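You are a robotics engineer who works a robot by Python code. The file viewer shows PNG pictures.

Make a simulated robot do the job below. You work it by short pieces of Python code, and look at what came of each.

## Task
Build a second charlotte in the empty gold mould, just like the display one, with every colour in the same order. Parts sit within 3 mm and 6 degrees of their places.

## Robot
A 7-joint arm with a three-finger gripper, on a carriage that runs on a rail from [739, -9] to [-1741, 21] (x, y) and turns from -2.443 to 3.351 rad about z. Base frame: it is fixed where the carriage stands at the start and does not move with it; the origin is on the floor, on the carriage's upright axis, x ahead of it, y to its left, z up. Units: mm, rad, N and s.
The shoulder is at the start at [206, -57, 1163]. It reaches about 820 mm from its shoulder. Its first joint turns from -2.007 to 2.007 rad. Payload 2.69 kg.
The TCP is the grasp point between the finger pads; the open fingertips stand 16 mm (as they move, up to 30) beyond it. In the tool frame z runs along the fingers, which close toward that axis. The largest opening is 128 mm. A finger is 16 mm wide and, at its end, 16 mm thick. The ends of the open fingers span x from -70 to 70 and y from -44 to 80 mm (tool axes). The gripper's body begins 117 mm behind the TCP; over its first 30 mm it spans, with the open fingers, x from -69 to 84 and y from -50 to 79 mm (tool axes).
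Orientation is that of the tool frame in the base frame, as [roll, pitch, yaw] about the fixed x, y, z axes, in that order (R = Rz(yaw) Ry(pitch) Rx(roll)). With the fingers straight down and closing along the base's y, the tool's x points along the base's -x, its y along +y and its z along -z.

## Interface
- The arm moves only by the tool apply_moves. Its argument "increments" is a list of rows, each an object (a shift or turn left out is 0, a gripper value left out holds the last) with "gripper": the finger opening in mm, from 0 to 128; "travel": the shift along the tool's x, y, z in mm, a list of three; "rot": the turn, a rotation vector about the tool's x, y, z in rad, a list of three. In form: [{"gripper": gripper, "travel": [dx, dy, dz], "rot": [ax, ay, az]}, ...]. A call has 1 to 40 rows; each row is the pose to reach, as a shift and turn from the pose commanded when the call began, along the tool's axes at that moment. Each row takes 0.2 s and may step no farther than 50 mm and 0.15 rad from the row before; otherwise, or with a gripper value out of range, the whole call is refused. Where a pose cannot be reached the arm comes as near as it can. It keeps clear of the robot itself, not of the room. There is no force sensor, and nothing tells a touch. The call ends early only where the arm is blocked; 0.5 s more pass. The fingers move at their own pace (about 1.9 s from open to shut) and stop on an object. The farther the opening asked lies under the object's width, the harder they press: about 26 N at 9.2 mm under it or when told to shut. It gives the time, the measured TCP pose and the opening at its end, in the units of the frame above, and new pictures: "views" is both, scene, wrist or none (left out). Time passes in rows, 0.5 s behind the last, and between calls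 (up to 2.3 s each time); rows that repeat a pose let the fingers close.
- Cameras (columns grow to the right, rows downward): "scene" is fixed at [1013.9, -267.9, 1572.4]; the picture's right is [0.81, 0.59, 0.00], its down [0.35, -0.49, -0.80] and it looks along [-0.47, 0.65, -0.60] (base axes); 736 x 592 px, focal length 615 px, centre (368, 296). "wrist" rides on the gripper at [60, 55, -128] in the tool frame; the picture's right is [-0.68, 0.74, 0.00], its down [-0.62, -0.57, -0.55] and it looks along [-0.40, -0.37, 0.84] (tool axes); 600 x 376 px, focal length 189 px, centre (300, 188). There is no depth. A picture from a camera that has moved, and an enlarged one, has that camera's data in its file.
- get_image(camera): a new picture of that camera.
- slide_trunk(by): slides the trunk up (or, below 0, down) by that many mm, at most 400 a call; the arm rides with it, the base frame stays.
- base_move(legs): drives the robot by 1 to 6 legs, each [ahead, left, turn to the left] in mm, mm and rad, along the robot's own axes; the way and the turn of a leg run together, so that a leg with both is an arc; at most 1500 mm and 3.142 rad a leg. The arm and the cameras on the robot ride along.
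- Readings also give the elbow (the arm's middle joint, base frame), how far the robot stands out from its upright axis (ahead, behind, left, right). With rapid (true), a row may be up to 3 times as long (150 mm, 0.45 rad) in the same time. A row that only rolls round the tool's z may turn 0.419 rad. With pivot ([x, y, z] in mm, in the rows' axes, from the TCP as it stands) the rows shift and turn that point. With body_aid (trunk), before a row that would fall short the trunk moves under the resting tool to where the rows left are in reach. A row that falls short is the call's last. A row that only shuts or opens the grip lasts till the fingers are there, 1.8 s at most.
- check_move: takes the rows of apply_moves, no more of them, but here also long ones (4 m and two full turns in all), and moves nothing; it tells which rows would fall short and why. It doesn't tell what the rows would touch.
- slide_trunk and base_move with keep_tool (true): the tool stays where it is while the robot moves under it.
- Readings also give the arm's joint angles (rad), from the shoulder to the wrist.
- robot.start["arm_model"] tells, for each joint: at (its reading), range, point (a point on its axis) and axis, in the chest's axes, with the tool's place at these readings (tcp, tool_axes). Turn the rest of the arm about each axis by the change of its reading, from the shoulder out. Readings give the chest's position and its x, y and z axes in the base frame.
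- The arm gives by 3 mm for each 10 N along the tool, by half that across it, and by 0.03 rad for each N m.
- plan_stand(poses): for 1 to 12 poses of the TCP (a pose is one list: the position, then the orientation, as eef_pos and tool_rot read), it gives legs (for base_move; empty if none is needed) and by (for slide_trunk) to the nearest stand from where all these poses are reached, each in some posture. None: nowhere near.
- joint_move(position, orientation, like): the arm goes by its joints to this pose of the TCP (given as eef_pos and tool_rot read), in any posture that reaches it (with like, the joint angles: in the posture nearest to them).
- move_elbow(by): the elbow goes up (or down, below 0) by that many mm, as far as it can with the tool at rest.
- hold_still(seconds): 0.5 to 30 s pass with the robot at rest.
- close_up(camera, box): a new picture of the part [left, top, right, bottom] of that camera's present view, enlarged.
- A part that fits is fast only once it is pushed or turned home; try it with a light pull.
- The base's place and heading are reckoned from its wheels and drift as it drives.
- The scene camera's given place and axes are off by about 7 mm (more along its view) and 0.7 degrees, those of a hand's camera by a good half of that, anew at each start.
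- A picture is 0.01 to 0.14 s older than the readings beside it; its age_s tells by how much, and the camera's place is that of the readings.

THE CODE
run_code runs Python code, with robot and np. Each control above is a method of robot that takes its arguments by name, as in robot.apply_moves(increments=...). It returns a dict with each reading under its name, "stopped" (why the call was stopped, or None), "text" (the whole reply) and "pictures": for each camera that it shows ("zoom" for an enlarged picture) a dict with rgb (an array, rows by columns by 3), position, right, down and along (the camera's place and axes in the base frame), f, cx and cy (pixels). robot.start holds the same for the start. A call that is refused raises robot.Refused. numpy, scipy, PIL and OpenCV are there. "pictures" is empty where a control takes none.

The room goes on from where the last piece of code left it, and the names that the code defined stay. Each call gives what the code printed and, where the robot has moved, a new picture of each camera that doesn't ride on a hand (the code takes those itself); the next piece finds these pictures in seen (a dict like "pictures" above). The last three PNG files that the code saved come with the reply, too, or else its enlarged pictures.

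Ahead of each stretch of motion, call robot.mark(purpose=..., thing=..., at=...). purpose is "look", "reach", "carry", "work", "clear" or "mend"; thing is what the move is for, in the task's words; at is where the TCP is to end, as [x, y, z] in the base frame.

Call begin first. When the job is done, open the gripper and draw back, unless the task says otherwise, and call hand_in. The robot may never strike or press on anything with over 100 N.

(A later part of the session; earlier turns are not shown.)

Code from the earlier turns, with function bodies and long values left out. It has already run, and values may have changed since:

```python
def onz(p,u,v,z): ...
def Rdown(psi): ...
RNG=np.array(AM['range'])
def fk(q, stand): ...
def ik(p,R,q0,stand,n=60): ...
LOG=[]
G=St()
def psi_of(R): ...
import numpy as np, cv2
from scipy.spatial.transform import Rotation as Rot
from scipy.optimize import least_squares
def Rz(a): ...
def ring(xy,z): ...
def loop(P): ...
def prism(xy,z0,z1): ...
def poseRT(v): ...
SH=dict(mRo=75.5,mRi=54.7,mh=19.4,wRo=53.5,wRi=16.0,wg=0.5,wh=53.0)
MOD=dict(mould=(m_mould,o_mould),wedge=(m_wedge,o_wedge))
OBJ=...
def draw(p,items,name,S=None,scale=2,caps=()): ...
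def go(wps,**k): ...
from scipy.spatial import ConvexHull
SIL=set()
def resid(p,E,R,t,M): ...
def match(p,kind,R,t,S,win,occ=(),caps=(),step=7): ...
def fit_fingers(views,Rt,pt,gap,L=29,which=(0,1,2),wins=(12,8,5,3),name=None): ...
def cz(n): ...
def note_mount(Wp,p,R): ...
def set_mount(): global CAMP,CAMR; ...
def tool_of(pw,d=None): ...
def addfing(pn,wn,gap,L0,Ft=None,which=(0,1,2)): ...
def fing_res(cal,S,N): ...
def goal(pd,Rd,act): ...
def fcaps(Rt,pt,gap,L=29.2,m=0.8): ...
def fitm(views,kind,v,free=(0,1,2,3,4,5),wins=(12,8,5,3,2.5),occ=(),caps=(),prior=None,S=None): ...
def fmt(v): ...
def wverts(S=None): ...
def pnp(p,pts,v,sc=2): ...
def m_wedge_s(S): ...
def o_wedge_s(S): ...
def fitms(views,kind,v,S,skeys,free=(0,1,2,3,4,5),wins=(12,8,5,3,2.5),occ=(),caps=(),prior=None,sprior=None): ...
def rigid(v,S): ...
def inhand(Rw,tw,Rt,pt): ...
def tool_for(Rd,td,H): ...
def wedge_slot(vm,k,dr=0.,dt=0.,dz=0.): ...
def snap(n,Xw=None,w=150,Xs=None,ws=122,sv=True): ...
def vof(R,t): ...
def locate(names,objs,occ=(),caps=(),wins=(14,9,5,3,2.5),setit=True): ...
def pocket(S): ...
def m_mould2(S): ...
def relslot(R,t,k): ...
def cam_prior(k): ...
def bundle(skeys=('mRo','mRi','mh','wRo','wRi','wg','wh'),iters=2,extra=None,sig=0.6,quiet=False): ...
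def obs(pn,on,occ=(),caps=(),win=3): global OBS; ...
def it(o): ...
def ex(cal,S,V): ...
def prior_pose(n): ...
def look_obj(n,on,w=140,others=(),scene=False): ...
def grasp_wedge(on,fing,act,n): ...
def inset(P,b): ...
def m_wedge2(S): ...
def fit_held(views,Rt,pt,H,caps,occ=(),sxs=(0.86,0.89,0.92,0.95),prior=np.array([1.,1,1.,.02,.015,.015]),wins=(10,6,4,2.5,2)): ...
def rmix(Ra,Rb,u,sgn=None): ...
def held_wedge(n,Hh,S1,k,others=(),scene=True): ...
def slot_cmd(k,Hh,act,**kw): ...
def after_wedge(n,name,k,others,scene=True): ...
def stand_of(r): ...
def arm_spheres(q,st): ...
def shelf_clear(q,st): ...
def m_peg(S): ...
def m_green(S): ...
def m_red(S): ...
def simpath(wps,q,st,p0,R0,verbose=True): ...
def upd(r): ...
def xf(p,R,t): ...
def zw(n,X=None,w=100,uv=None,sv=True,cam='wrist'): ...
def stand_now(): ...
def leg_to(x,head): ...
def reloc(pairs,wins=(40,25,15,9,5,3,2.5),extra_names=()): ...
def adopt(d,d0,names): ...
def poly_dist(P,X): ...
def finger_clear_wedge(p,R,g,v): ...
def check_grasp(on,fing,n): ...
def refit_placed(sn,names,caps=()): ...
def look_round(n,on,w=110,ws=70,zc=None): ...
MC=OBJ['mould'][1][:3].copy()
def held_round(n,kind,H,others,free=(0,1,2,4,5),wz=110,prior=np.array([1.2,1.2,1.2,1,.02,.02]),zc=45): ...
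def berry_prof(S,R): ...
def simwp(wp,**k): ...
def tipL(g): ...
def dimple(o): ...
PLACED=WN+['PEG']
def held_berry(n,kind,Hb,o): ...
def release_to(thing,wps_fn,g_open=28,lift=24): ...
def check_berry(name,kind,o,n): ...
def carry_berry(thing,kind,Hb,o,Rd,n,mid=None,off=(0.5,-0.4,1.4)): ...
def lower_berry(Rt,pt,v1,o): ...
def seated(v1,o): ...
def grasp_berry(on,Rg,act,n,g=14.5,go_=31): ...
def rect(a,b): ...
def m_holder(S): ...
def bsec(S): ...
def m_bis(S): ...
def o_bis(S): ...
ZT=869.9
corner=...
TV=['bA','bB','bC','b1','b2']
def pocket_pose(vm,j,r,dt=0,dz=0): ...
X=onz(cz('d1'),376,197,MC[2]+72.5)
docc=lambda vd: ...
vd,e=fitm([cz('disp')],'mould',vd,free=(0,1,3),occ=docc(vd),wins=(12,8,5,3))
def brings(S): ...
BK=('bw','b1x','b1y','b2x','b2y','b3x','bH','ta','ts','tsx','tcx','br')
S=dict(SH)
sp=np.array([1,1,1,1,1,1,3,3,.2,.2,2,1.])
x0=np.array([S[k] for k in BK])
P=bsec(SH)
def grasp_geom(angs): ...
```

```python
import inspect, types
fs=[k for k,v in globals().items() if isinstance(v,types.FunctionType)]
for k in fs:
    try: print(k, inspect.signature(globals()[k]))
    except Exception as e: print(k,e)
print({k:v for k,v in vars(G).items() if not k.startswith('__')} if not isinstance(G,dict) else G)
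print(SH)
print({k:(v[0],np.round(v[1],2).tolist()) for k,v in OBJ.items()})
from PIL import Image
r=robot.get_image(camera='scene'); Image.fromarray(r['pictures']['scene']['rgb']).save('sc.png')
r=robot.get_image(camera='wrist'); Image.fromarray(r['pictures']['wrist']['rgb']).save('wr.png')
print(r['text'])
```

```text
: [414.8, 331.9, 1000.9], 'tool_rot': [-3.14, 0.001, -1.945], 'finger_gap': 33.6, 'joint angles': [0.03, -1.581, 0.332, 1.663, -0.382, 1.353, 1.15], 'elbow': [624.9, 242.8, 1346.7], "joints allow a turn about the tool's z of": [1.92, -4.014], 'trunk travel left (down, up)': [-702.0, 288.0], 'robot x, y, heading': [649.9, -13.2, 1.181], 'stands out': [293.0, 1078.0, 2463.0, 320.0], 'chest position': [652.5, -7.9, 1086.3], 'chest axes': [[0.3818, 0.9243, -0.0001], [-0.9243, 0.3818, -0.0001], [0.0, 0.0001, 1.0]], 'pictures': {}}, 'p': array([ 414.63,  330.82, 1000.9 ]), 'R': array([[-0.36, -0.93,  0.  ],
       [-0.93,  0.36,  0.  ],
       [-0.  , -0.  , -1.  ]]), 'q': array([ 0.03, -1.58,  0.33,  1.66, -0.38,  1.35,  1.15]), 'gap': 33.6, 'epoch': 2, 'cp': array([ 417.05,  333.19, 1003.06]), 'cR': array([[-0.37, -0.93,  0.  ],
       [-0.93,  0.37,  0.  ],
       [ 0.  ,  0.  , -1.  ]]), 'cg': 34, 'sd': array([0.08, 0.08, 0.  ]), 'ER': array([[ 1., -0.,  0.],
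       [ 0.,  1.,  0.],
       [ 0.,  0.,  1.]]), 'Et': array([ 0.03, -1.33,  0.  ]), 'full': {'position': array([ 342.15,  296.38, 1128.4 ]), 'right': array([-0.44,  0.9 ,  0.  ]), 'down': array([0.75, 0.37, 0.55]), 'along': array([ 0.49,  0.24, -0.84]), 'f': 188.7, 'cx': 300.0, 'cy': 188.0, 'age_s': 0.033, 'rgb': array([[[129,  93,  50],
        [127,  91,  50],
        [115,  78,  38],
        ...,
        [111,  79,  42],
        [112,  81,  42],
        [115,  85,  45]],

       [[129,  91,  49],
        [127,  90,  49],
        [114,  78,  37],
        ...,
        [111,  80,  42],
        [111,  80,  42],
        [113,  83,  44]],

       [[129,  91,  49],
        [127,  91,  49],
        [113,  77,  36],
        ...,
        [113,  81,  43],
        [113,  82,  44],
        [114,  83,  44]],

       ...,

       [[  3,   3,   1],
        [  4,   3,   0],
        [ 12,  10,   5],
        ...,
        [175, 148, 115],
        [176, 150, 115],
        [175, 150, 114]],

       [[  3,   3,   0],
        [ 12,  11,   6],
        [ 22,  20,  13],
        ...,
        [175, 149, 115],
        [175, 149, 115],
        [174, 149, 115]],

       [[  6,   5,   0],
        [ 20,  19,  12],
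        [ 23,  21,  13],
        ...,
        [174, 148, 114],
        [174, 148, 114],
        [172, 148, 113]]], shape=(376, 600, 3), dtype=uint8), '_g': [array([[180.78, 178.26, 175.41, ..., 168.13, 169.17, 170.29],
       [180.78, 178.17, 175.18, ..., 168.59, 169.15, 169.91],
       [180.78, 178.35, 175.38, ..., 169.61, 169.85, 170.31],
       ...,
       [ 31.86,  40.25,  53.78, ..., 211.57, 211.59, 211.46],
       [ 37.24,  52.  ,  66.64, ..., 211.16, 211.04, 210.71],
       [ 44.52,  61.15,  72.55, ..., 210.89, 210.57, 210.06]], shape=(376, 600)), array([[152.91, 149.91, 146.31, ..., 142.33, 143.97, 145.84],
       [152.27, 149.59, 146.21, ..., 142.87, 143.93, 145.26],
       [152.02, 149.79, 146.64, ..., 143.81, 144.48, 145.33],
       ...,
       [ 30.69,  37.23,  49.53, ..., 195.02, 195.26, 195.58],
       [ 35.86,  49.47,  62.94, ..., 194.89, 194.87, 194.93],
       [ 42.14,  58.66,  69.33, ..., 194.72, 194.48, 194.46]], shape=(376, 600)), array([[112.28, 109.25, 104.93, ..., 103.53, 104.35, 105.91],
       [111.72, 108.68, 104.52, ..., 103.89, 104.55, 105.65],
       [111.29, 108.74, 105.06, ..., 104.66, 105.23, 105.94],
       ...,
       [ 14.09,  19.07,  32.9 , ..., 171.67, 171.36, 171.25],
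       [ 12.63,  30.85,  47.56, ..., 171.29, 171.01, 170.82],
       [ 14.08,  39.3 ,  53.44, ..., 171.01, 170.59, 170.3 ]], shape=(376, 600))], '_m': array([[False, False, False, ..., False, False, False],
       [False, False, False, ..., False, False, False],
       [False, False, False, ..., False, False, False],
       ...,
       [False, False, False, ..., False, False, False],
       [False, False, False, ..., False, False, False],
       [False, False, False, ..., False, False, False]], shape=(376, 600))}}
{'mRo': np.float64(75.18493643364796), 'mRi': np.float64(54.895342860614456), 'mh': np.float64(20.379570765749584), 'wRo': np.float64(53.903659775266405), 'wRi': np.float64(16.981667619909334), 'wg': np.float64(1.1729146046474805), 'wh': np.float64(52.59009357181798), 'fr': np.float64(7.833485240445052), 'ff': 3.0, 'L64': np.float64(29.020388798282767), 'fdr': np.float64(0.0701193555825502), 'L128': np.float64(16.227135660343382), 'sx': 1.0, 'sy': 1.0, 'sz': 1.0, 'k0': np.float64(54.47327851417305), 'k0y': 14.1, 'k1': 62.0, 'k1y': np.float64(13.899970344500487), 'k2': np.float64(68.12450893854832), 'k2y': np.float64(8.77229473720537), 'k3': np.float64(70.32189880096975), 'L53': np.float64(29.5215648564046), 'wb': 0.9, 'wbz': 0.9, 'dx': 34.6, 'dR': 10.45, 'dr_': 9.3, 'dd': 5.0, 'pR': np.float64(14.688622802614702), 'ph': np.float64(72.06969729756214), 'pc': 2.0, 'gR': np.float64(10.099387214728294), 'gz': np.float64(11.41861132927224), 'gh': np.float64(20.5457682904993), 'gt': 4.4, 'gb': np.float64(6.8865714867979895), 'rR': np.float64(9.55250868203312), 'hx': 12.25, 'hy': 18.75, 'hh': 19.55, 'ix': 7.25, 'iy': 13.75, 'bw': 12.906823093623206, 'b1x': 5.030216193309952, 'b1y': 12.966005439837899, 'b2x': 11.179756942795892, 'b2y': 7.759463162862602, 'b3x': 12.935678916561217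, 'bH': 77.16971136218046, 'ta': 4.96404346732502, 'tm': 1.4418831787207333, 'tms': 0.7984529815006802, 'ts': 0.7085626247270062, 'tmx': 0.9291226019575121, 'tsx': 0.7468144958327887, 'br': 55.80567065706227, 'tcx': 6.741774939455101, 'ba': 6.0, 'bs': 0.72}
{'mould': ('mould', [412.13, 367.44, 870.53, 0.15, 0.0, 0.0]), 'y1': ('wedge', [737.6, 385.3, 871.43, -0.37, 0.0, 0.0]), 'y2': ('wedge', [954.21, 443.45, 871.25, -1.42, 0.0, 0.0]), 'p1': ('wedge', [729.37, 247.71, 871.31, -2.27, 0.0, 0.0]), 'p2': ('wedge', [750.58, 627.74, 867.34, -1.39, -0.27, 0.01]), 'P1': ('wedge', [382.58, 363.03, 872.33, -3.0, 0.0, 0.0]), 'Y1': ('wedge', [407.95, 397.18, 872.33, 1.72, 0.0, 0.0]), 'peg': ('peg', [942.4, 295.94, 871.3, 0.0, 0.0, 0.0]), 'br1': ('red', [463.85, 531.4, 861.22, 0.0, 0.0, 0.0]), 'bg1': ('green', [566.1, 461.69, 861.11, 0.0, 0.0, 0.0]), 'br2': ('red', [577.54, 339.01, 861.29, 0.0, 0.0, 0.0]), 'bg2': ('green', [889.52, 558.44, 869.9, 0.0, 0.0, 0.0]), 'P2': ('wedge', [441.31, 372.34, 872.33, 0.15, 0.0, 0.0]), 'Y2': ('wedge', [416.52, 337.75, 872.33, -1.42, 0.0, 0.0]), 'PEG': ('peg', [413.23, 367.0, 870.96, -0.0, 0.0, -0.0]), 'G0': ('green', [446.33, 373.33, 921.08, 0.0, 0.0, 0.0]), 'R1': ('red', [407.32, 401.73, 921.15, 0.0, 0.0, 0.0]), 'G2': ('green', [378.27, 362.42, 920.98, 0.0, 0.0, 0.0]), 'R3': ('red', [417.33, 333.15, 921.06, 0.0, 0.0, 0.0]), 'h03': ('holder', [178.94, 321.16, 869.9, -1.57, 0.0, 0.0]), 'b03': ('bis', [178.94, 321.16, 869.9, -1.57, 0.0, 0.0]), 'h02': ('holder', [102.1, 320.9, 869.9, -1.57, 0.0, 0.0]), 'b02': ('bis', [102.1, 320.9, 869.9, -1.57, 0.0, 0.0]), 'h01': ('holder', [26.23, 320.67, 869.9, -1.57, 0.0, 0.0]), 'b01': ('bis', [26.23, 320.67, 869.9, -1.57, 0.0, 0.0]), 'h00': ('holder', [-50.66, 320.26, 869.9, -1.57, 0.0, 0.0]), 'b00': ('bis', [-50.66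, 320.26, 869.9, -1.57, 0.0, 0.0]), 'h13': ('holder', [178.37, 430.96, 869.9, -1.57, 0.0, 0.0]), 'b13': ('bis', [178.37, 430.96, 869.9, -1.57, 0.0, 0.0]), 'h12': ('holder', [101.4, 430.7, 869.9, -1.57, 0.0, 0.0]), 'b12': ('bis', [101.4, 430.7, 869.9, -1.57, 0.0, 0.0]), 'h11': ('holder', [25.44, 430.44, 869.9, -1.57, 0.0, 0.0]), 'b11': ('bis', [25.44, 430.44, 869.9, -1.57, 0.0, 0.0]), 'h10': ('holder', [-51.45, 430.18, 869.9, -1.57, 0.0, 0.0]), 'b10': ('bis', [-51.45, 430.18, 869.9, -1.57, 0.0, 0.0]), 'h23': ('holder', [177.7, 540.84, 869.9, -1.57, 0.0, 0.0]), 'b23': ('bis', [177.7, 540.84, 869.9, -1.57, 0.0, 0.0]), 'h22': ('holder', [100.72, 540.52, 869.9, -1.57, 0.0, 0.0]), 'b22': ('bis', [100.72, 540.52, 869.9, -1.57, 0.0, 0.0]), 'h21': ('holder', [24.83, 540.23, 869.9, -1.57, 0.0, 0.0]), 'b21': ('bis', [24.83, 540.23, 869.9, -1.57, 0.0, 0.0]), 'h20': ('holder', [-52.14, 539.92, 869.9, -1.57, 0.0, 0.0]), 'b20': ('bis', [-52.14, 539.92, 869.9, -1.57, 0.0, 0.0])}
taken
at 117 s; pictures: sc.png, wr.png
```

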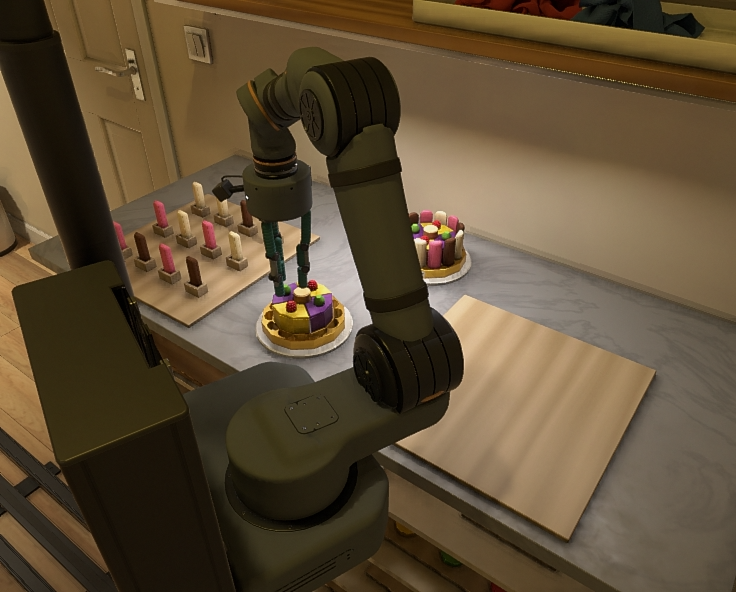

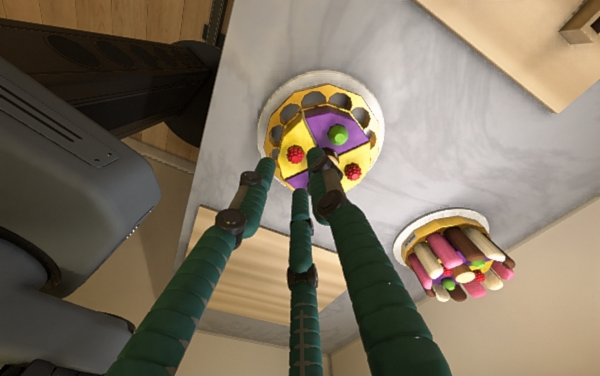

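```python
print(RNG.round(2).tolist()); print(stand_now(), fk(G.q,stand_now())[1].round(0).tolist())
D=np.radians
def poses_all():
    L=[]
    for b in ['b03','b00','b20','b23']:
        v=OBJ[b][1]
        L.append((np.r_[v[:2],957],Rdown(D(210))))
        if b[1]=='0': L.append((np.r_[v[:2],1045],Rdown(D(210))))
    for j in (0,3,6,9):
        R,t=pocket_pose(OBJ['mould'][1],j,SH['br']);L.append((np.r_[t[:2],1045],Rdown(D(150))));L.append((np.r_[t[:2],957],Rdown(D(150))))
    return L
PA=poses_all();res=[]
for cz_ in (1086,):
  for h in (0.3,0.6,0.9,1.18,1.5):
    for x in range(-150,351,50):
        st=(x,-0.0121*x,h,cz_)
        # start: present posture relative to chest
        q=G.q.copy();T,pts,axs=fk(q,st);p0=T[:3,3];R0=T[:3,:3];mm=9;em=0;sc=999;q6=0;q4=0
        for P,R in PA:
            for u in np.linspace(0,1,7)[1:]:
                q,e,pts=ik(p0+(P-p0)*u,rmix(R0,R,u),q,st,n=25)
            p0,R0=P,R;em=max(em,e);sc=min(sc,shelf_clear(q,st));mm=min(mm,np.min(np.minimum(q-RNG[:,0],RNG[:,1]-q)[:6]));q6=max(q6,abs(q[5]));q4=max(q4,abs(q[3]))
        res.append((x,h,cz_,round(em,1),round(mm,2),int(sc),round(q4,2),round(q6,2),pts[2].round(0).tolist()))
for r_ in res:
    if r_[3]<1: print(r_)
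```

```text
[[-1.95, 1.95], [-2.36, 2.36], [-0.31, 2.71], [0.03, 2.57], [-2.86, 2.86], [-2.86, 2.86], [-3.0, 3.0]]
(np.float64(652.5336542749694), np.float64(-8.831999822400675), np.float64(1.17968010285905), np.float64(1086.3)) [[675.0, 47.0, 986.0], [740.0, 190.0, 1066.0], [740.0, 190.0, 1086.0], [623.0, 241.0, 1346.0], [548.0, 273.0, 1348.0], [415.0, 331.0, 1283.0], [415.0, 331.0, 1213.0]]
(-50, 0.3, 1086, np.float64(0.0), np.float64(0.4), 20, np.float64(2.02), np.float64(1.93), [164.0, 14.0, 1086.0])
(0, 0.3, 1086, np.float64(0.0), np.float64(0.37), 20, np.float64(2.06), np.float64(1.78), [214.0, 8.0, 1086.0])
(50, 0.3, 1086, np.float64(0.0), np.float64(0.36), 20, np.float64(2.07), np.float64(1.69), [264.0, 4.0, 1086.0])
(100, 0.3, 1086, np.float64(0.0), np.float64(0.37), 20, np.float64(2.05), np.float64(1.64), [314.0, 4.0, 1086.0])
(150, 0.3, 1086, np.float64(0.0), np.float64(0.4), 20, np.float64(2.02), np.float64(1.68), [364.0, 8.0, 1086.0])
(200, 0.3, 1086, np.float64(0.0), np.float64(0.36), 20, np.float64(2.07), np.float64(1.76), [414.0, 14.0, 1086.0])
(250, 0.3, 1086, np.float64(0.0), np.float64(0.34), 20, np.float64(2.11), np.float64(1.87), [464.0, 25.0, 1086.0])
(-100, 0.6, 1086, np.float64(0.8), np.float64(0.0), 20, np.float64(2.16), np.float64(2.54), [77.0, -57.0, 1086.0])
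(-50, 0.6, 1086, np.float64(0.0), np.float64(0.33), 20, np.float64(2.13), np.float64(1.9), [156.0, 39.0, 1086.0])
(0, 0.6, 1086, np.float64(0.0), np.float64(0.29), 20, np.float64(2.17), np.float64(1.74), [206.0, 33.0, 1086.0])
(50, 0.6, 1086, np.float64(0.0), np.float64(0.27), 20, np.float64(2.19), np.float64(1.65), [256.0, 31.0, 1086.0])
(100, 0.6, 1086, np.float64(0.0), np.float64(0.28), 20, np.float64(2.17), np.float64(1.59), [306.0, 31.0, 1086.0])
(150, 0.6, 1086, np.float64(0.0), np.float64(0.32), 20, np.float64(2.13), np.float64(1.59), [356.0, 36.0, 1086.0])
(200, 0.6, 1086, np.float64(0.0), np.float64(0.28), 20, np.float64(2.2), np.float64(1.67), [406.0, 44.0, 1086.0])
(250, 0.6, 1086, np.float64(0.0), np.float64(0.25), 20, np.float64(2.23), np.float64(1.77), [455.0, 54.0, 1086.0])
(300, 0.6, 1086, np.float64(0.0), np.float64(0.23), 20, np.float64(2.26), np.float64(1.93), [501.0, 71.0, 1086.0])
(-50, 0.9, 1086, np.float64(0.0), np.float64(0.24), 20, np.float64(2.23), np.float64(1.9), [144.0, 62.0, 1086.0])
(0, 0.9, 1086, np.float64(0.0), np.float64(0.22), 20, np.float64(2.27), np.float64(1.73), [194.0, 57.0, 1086.0])
(50, 0.9, 1086, np.float64(0.0), np.float64(0.2), 20, np.float64(2.29), np.float64(1.63), [244.0, 55.0, 1086.0])
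(100, 0.9, 1086, np.float64(0.0), np.float64(0.2), 20, np.float64(2.29), np.float64(1.56), [294.0, 56.0, 1086.0])
(150, 0.9, 1086, np.float64(0.0), np.float64(0.22), 20, np.float64(2.25), np.float64(1.54), [343.0, 61.0, 1086.0])
(200, 0.9, 1086, np.float64(0.0), np.float64(0.21), 20, np.float64(2.3), np.float64(1.59), [392.0, 70.0, 1086.0])
(250, 0.9, 1086, np.float64(0.0), np.float64(0.16), 20, np.float64(2.35), np.float64(1.68), [440.0, 82.0, 1086.0])
(300, 0.9, 1086, np.float64(0.0), np.float64(0.14), 20, np.float64(2.37), np.float64(1.81), [485.0, 96.0, 1086.0])
(-50, 1.18, 1086, np.float64(0.0), np.float64(0.14), 20, np.float64(2.36), np.float64(1.93), [128.0, 80.0, 1086.0])
(0, 1.18, 1086, np.float64(0.0), np.float64(0.18), 20, np.float64(2.33), np.float64(1.74), [179.0, 76.0, 1086.0])
(50, 1.18, 1086, np.float64(0.0), np.float64(0.14), 20, np.float64(2.37), np.float64(1.62), [229.0, 74.0, 1086.0])
(100, 1.18, 1086, np.float64(0.0), np.float64(0.13), 20, np.float64(2.38), np.float64(1.55), [278.0, 75.0, 1086.0])
(150, 1.18, 1086, np.float64(0.0), np.float64(0.15), 20, np.float64(2.35), np.float64(1.51), [328.0, 80.0, 1086.0])
(200, 1.18, 1086, np.float64(0.0), np.float64(0.16), 20, np.float64(2.36), np.float64(1.54), [376.0, 89.0, 1086.0])
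(250, 1.18, 1086, np.float64(0.0), np.float64(0.1), 20, np.float64(2.42), np.float64(1.6), [422.0, 102.0, 1086.0])
(300, 1.18, 1086, np.float64(0.0), np.float64(0.06), 20, np.float64(2.46), np.float64(1.71), [465.0, 118.0, 1086.0])
(350, 1.18, 1086, np.float64(0.0), np.float64(0.05), 20, np.float64(2.47), np.float64(1.89), [505.0, 136.0, 1086.0])
(-50, 1.5, 1086, np.float64(0.0), np.float64(0.05), 20, np.float64(2.47), np.float64(2.03), [107.0, 96.0, 1086.0])
(0, 1.5, 1086, np.float64(0.0), np.float64(0.1), 20, np.float64(2.41), np.float64(1.77), [158.0, 93.0, 1086.0])
(50, 1.5, 1086, np.float64(0.0), np.float64(0.09), 20, np.float64(2.43), np.float64(1.64), [208.0, 91.0, 1086.0])
(100, 1.5, 1086, np.float64(0.0), np.float64(0.07), 20, np.float64(2.45), np.float64(1.55), [258.0, 92.0, 1086.0])
(150, 1.5, 1086, np.float64(0.0), np.float64(0.07), 20, np.float64(2.45), np.float64(1.5), [306.0, 96.0, 1086.0])
(200, 1.5, 1086, np.float64(0.0), np.float64(0.11), 20, np.float64(2.4), np.float64(1.49), [354.0, 105.0, 1086.0])
(250, 1.5, 1086, np.float64(0.0), np.float64(0.06), 20, np.float64(2.47), np.float64(1.54), [399.0, 118.0, 1086.0])
(300, 1.5, 1086, np.float64(0.0), np.float64(0.0), 20, np.float64(2.53), np.float64(1.62), [441.0, 134.0, 1086.0])
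(350, 1.5, 1086, np.float64(0.7), np.float64(0.0), 20, np.float64(2.53), np.float64(1.77), [483.0, 145.0, 1086.0])
at 117 s; pictures: none, as the robot has not moved
```

```python
def pose6(p,R): return [float(x) for x in np.r_[p,Rot.from_matrix(R).as_euler('xyz')]]
r=robot.plan_stand(poses=[pose6(P,R) for P,R in PA[:12]]);print(r['text'])
print(leg_to(170,0.6))
st=(172,-3,0.6,1086.3);T,pts,axs=fk(G.q,st);print(T[:3,3],np.degrees(psi_of(T[:3,:3])),pts.round(0).tolist(),shelf_clear(G.q,st))
for u in np.linspace(0,1,6):
    st=(652+(172-652)*u,-9+6*u,1.18+(0.6-1.18)*u,1086.3);T,pts,axs=fk(G.q,st);print(T[:3,3].round(0),round(shelf_clear(G.q,st)))
print([ (l.get('robot x, y, heading'),l.get('clock')) for l in LOG if 'robot x, y, heading' in l][:3])
hs=[];
for l in LOG:
    s=tuple(np.round(l['robot x, y, heading'],2))
    if not hs or abs(s[0]-hs[-1][0])>5 or abs(s[2]-hs[-1][2])>.02: hs.append(s)
print(hs)
p=zw('arm',np.array([415,331,1250.]),220,cam='scene')
```

```text
legs: [[-211.7, 530.0, 0.0]]
by: 0.0
[[-176.99081124697426, 446.10758965101905, 0], [0, 0, -0.5810000000000001]]
[ 159.65  411.61 1002.5 ] 125.47637108977997 [[222.0, 31.0, 986.0], [354.0, 116.0, 1066.0], [354.0, 116.0, 1086.0], [284.0, 222.0, 1346.0], [239.0, 291.0, 1348.0], [160.0, 411.0, 1283.0], [160.0, 411.0, 1213.0]] 102.00053438679893
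[ 414.  331. 1003.] 182
[ 359.  357. 1003.] 156
[ 307.  379. 1003.] 134
[ 257.  395. 1003.] 118
[ 208.  406. 1003.] 107
[ 160.  412. 1003.] 102
[([214.8, -4.5, 0.585], 3.8), ([214.9, -4.5, 0.585], 6.7), ([214.8, -4.5, 0.585], 8.7)]
[(np.float64(214.8), np.float64(-4.5), np.float64(0.58)), (np.float64(649.9), np.float64(-13.2), np.float64(1.18))]
at 117 s; pictures: scene, arm.png
```

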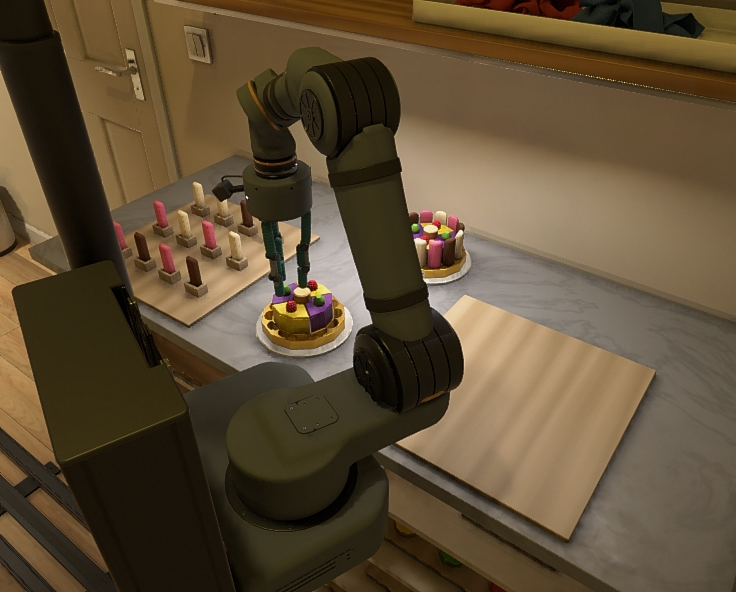

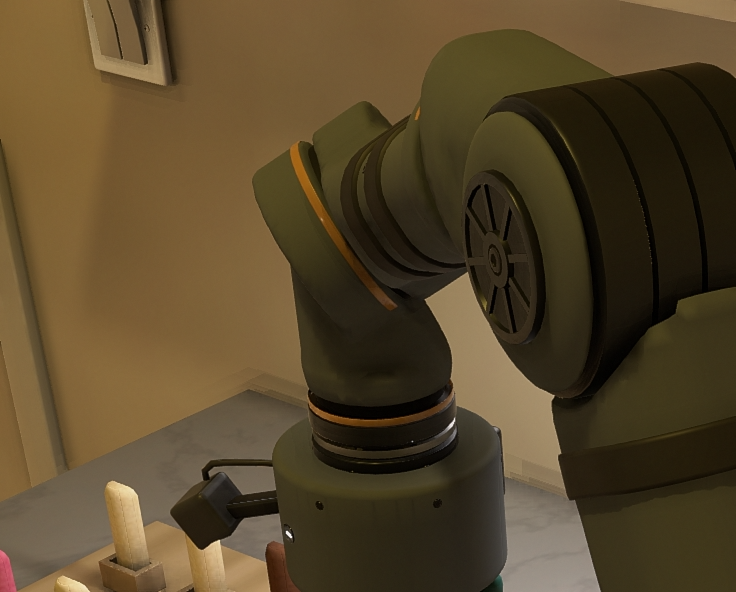

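```python
L=leg_to(190,0.6);leg=[[L[0][0],L[0][1],L[1][2]]];print(leg)
robot.mark(purpose='reach',thing='cream biscuit',at=[178,412,1001])
r=robot.base_move(legs=leg);upd(r);G.epoch=3;print(r['text'])
```

```text
[[-169.61465741296823, 427.5159001469132, -0.5810000000000001]]
clock: 119.7
eef_pos: [220.3, 412.7, 1001.3]
tool_rot: [-3.139, 0.004, -2.543]
finger_gap: 33.6
joint angles: [0.03, -1.581, 0.333, 1.663, -0.384, 1.353, 1.152]
elbow: [341.5, 218.0, 1346.9]
trunk travel left (down, up): [-703.0, 287.0]
robot x, y, heading: [226.1, -1.9, 0.578]
stands out: [669.0, 1874.0, 1314.0, 505.0]
chest position: [224.7, -1.5, 1085.6]
chest axes: [[0.8368, 0.5475, -0.0001], [-0.5475, 0.8368, -0.0003], [-0.0001, 0.0004, 1.0]]
cut short: leg 1
at 120 s; pictures: scene
```

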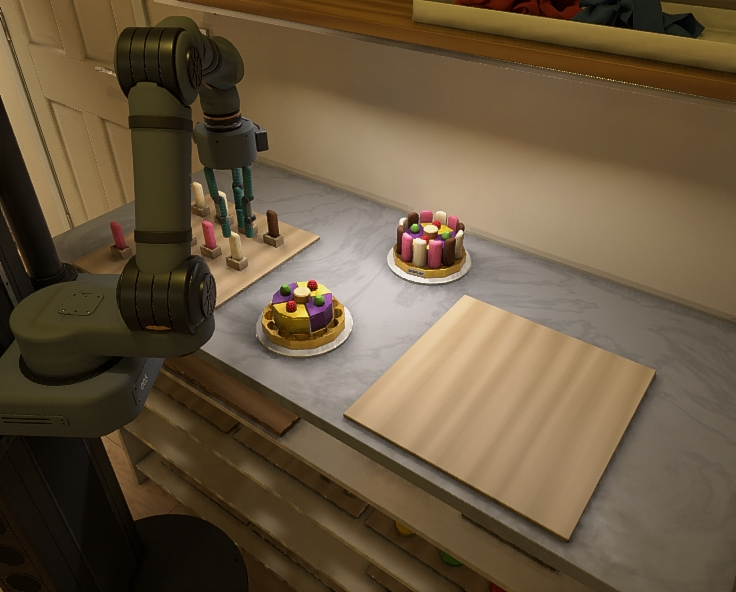

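```python
zw('c0m',np.r_[MC[:2],900],130,sv=False);zw('c0t',np.r_[OBJ['b13'][1][:2],900],170,sv=False);zw('c0u',np.r_[OBJ['b02'][1][:2],900],170,sv=False)
Image.fromarray(G.full['rgb']).save('wr.png')
print(G.p)
for n in ['c0m','c0t']: draw(cz(n),[it(o) for o in (['mould']+PLACED if n=='c0m' else [k for k in OBJ if k[0] in 'hb' and k[1].isdigit()])],n+'.png')
```

```text
[ 220.08  411.51 1001.3 ]
at 120 s; pictures: wr.png, c0m.png, c0t.png
```

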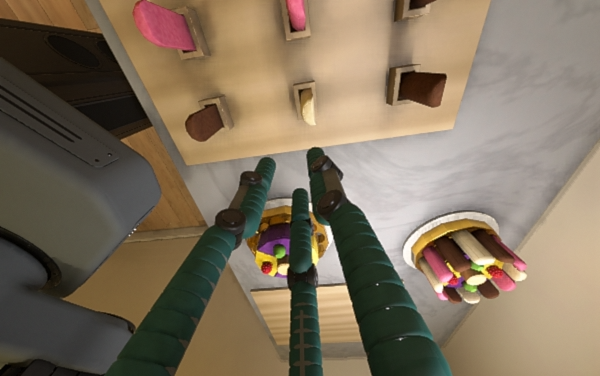

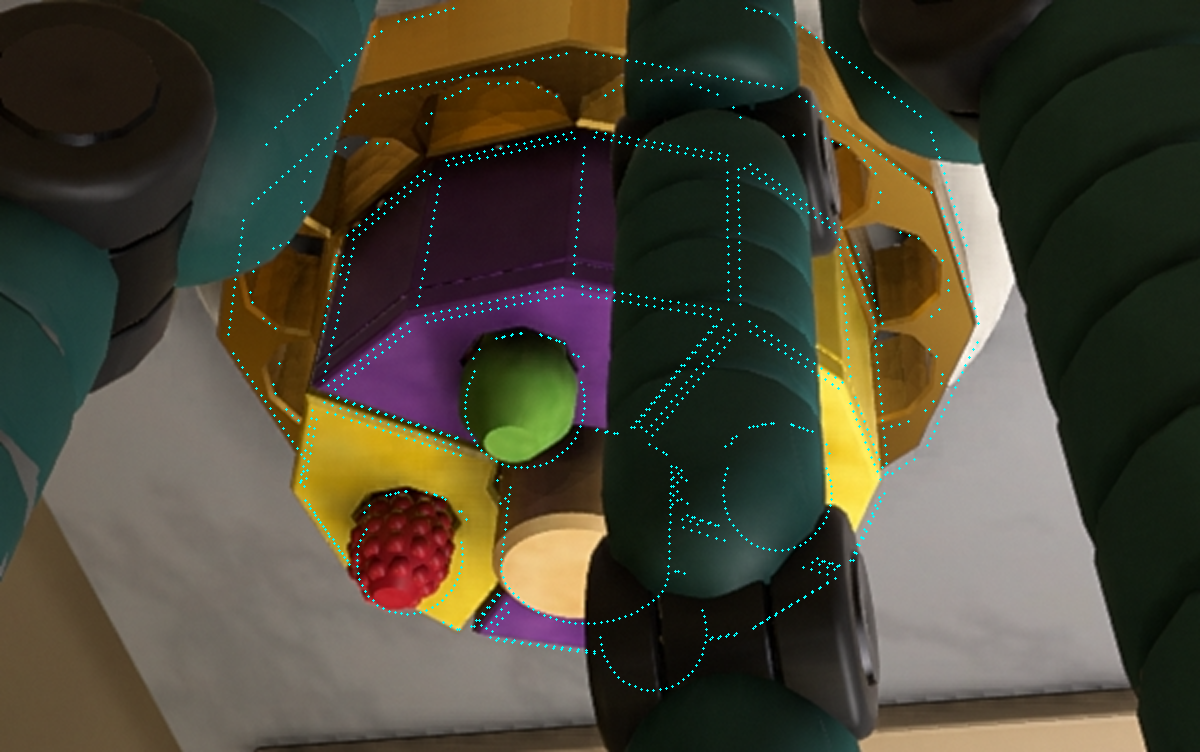

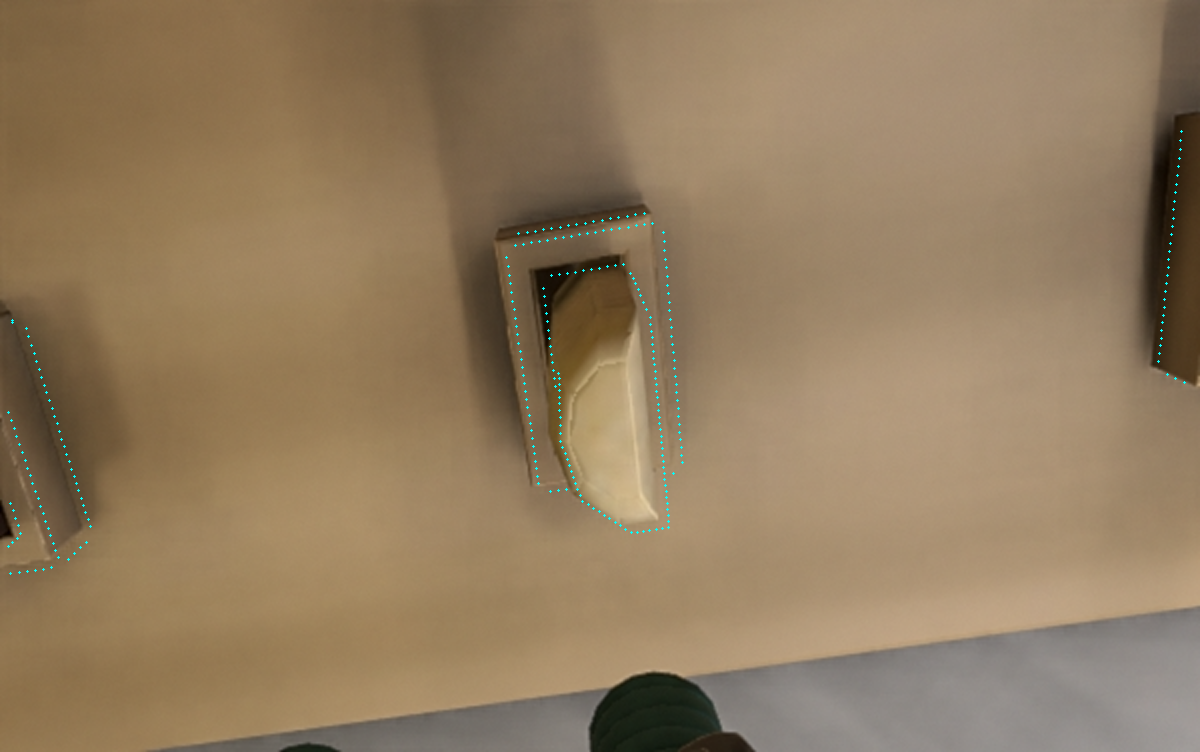

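```python
d,d0=reloc([('c0m',['mould','P1','Y2','G2','PEG']),('c0t',['h13','b13','h03','h23']),('c0u',['h02','h03','b02','b03'])],wins=(15,9,5,3,2.5))
print(d0)
```

```text
reloc [1.31 1.39 0.02] [ 0.14 -0.57  0.08] [('c0m', 'mould', 87, np.float64(0.53)), ('c0m', 'P1', 90, np.float64(0.51)), ('c0m', 'Y2', 97, np.float64(0.59)), ('c0m', 'G2', 24, np.float64(1.24)), ('c0m', 'PEG', 11, np.float64(0.35)), ('c0t', 'h13', 79, np.float64(1.0)), ('c0t', 'b13', 50, np.float64(0.41)), ('c0t', 'h03', 35, np.float64(0.25)), ('c0t', 'h23', 25, np.float64(0.41)), ('c0u', 'h02', 135, np.float64(0.33)), ('c0u', 'h03', 44, np.float64(0.31)), ('c0u', 'b02', 91, np.float64(0.33)), ('c0u', 'b03', 2, np.float64(0.19))]
[-0.17  0.01 -0.01  0.   -0.    0.  ]
at 120 s; pictures: o0.png, o1.png, o2.png
```

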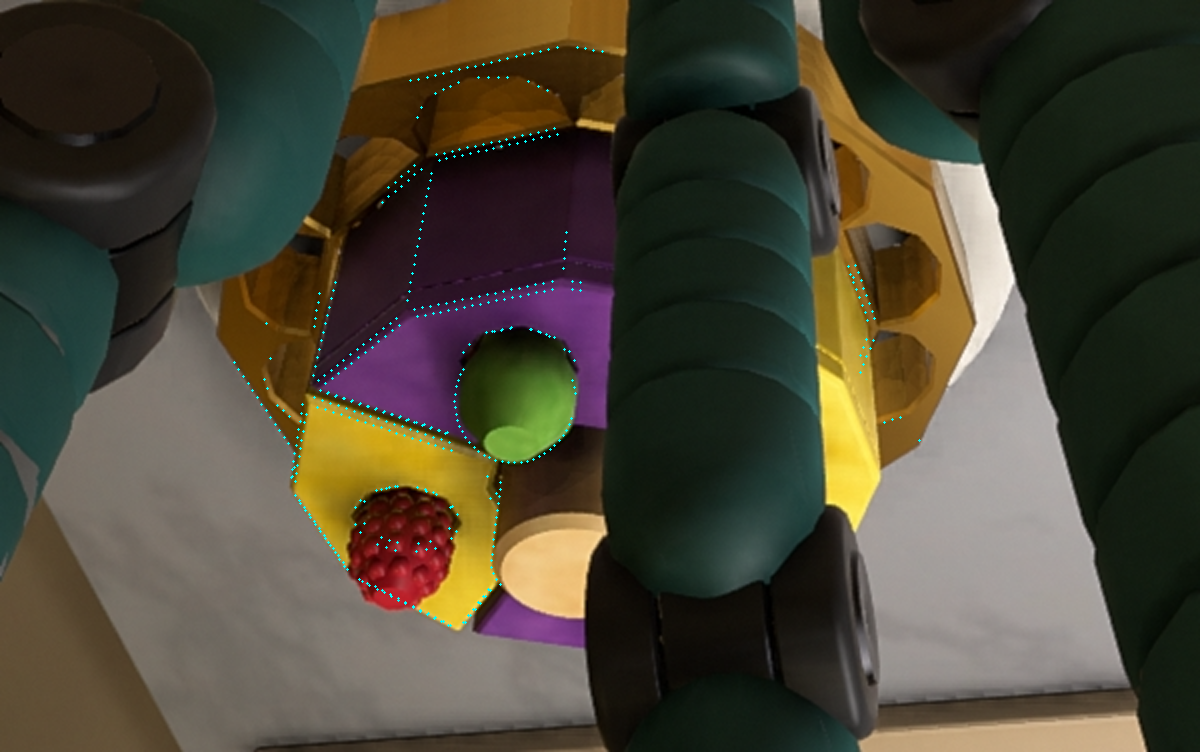

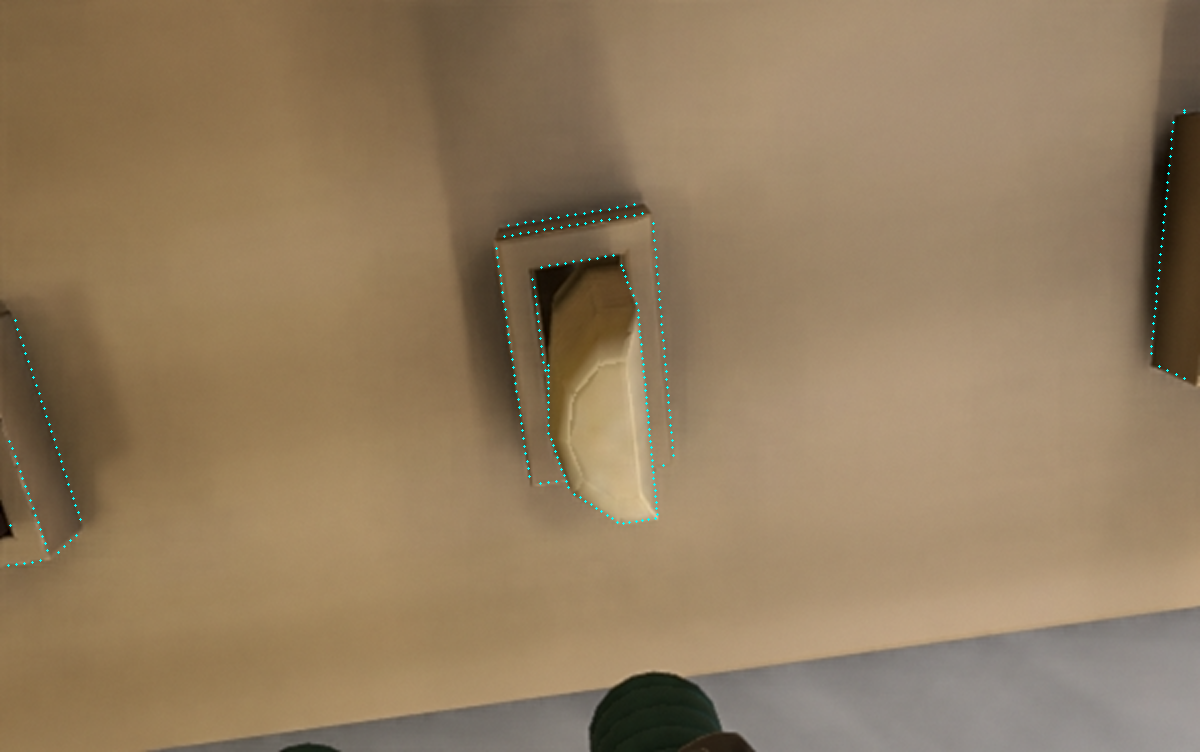

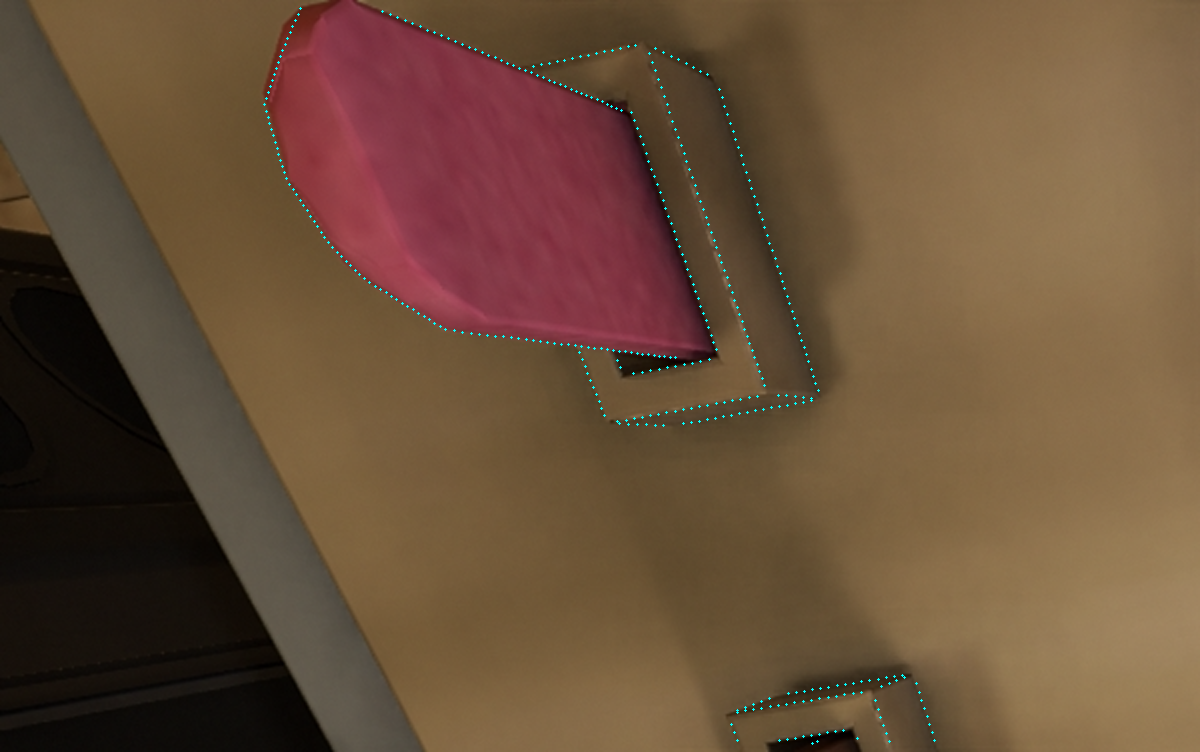

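```python
adopt(d,d0,['c0m','c0t','c0u'])
AXF={'rev':2.14,'nor':8.14};GAPB={'rev':21.6,'nor':16.3};DEPTH=19.0
def bis_grasp(on,mode,psi):
    v=OBJ[on][1];R,t=poseRT(v)
    return t+R@np.array([AXF[mode]-6.5,0,SH['bH']-DEPTH+tipL(GAPB[mode])]),Rdown(D(psi)+v[3]+np.pi/2)
def look_bis(n,on,w=120,scene=True):
    h='h'+on[1:];X=OBJ[on][1][:3]+[0,0,35]
    snap(n,X,w,Xs=X+[0,0,20],ws=80 if scene else 0,sv=False)
    Rt,pt=prior_pose(n);caps=fcaps(Rt,pt,G.gap,m=1.5)
    Rt,pt=locate([n],[h,on],caps=caps,wins=(16,10,6,4,3,2.5));caps=fcaps(Rt,pt,G.gap,m=1.)
    v,e=fitm([cz(n)],'bis',OBJ[on][1],free=(0,1,3),wins=(5,3,2.5),caps=caps,occ=[it(h)],prior=np.array([.6,.6,1,.03,1,1]))
    print('tool-cmd',pt-G.cp,1000*Rot.from_matrix(Rt@G.cR.T).as_rotvec(),'| biscuit shift',(v-OBJ[on][1])[:2],np.degrees(v[3]).round(1),e)
    OBJ[on]=('bis',v)
    draw(cz(n),[it(on),it(h)],'o0.png',caps=caps)
    if scene: draw(cz(n+'s'),[it(on),it(h)],'o1.png',caps=caps,scale=1)
    return Rt,pt
pg,Rg=bis_grasp('b13','rev',150);print(pg,G.cp,np.degrees(psi_of(G.cR)))
wp=[(pg+[0,0,29],Rg,34)];simwp(wp);
robot.mark(purpose='reach',thing='cream biscuit',at=[float(x) for x in pg])
go(wp)
act=look_bis('k0','b13')
```

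```text
drift [1.4  0.08 0.  ] 0.0003796152652334563 tool [ 221.79  412.89 1001.39]
[178.37 435.32 956.6 ] [ 221.79  412.89 1002.39] 124.24774157343172
sim: shelf 82 err 0.0 q [-0.09 -1.53  0.43  1.58 -0.38  1.34  0.77]
t 121.6 p [179.74 433.35 983.9 ] err [ 1.37 -1.98 -1.7 ] rerr(mrad) [-0.6 -5.   2.8] gap 33.6 q [-0.09 -1.52  0.43  1.59 -0.38  1.33  0.77] stop None
locate k0 [-0.51 -0.33  0.1 ] [-0.19  0.31 -0.24] 212 0.38
tool-cmd [-0.08 -1.1  -0.93] [-0.5  -2.49  1.45] | biscuit shift [-0.21 -0.02] -89.6 [(98, 0.16)]
at 122 s; pictures: scene, o0.png, o1.png
```

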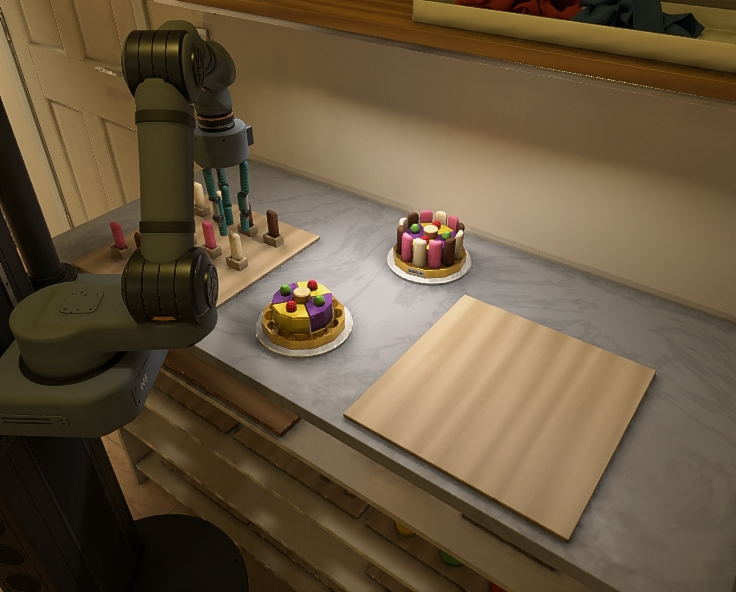

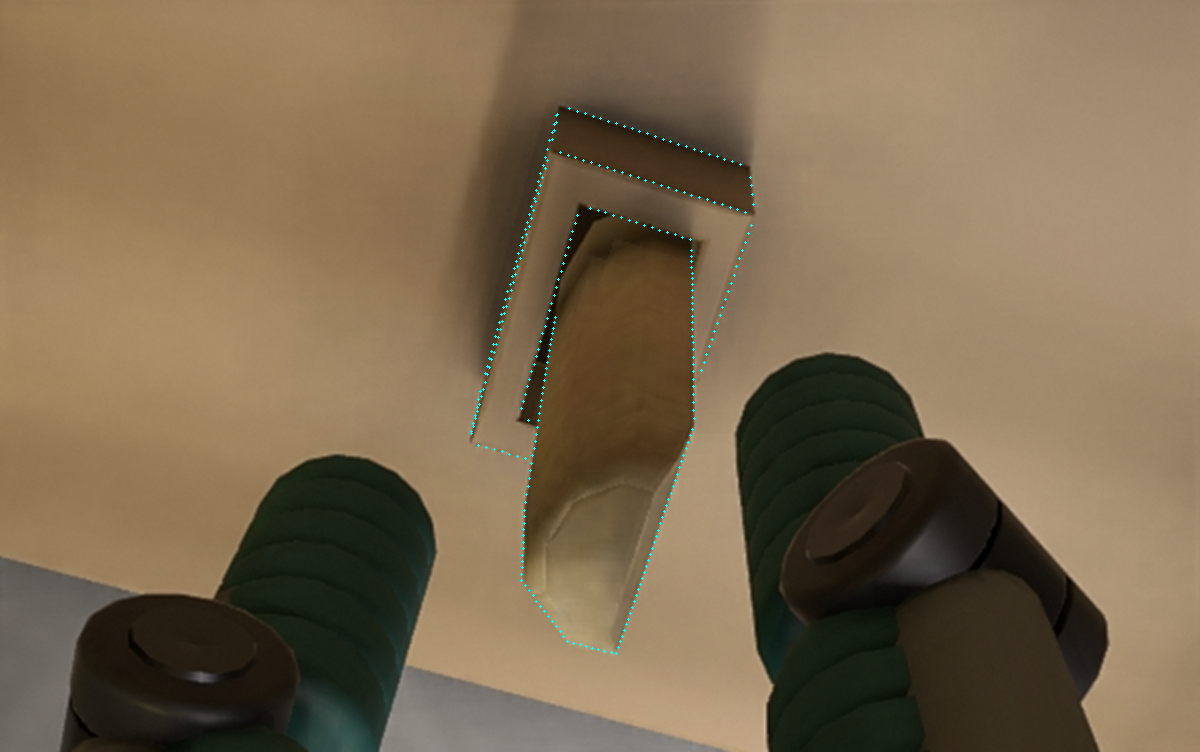

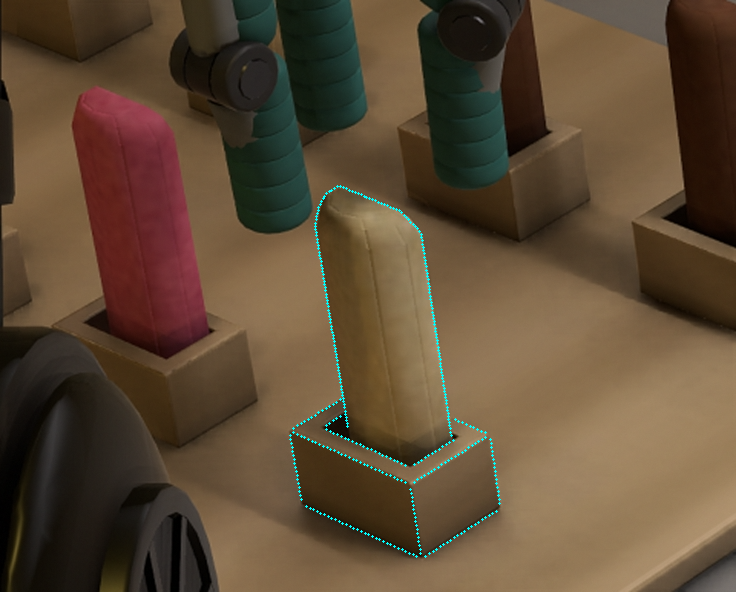

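```python
pg,Rg=bis_grasp('b13','rev',150)
pc,Rc=goal(pg,Rg,act)
go([(pc,Rc,30,14)])
act=look_bis('k1','b13')
pg,Rg=bis_grasp('b13','rev',150);print('tool-goal',act[1]-pg,1000*Rot.from_matrix(act[0]@Rg.T).as_rotvec())
```

```text
t 122.7 p [178.34 436.15 956.4 ] err [ 0.12 -0.26 -1.13] rerr(mrad) [-1.  -7.5 -1.9] gap 29.4 q [-0.07 -1.55  0.48  1.62 -0.34  1.23  0.81] stop None
locate k1 [-1.96 -0.41 -0.68] [-0.76  0.61 -0.07] 229 0.41
tool-cmd [-0.14 -1.37 -1.18] [-1.58 -5.97 -3.59] | biscuit shift [ 0.1  -0.01] -89.9 [(106, 0.32)]
tool-goal [-0.18 -0.25 -0.25] [-1.09 -3.47 -0.66]
at 123 s; pictures: scene, o0.png, o1.png
```

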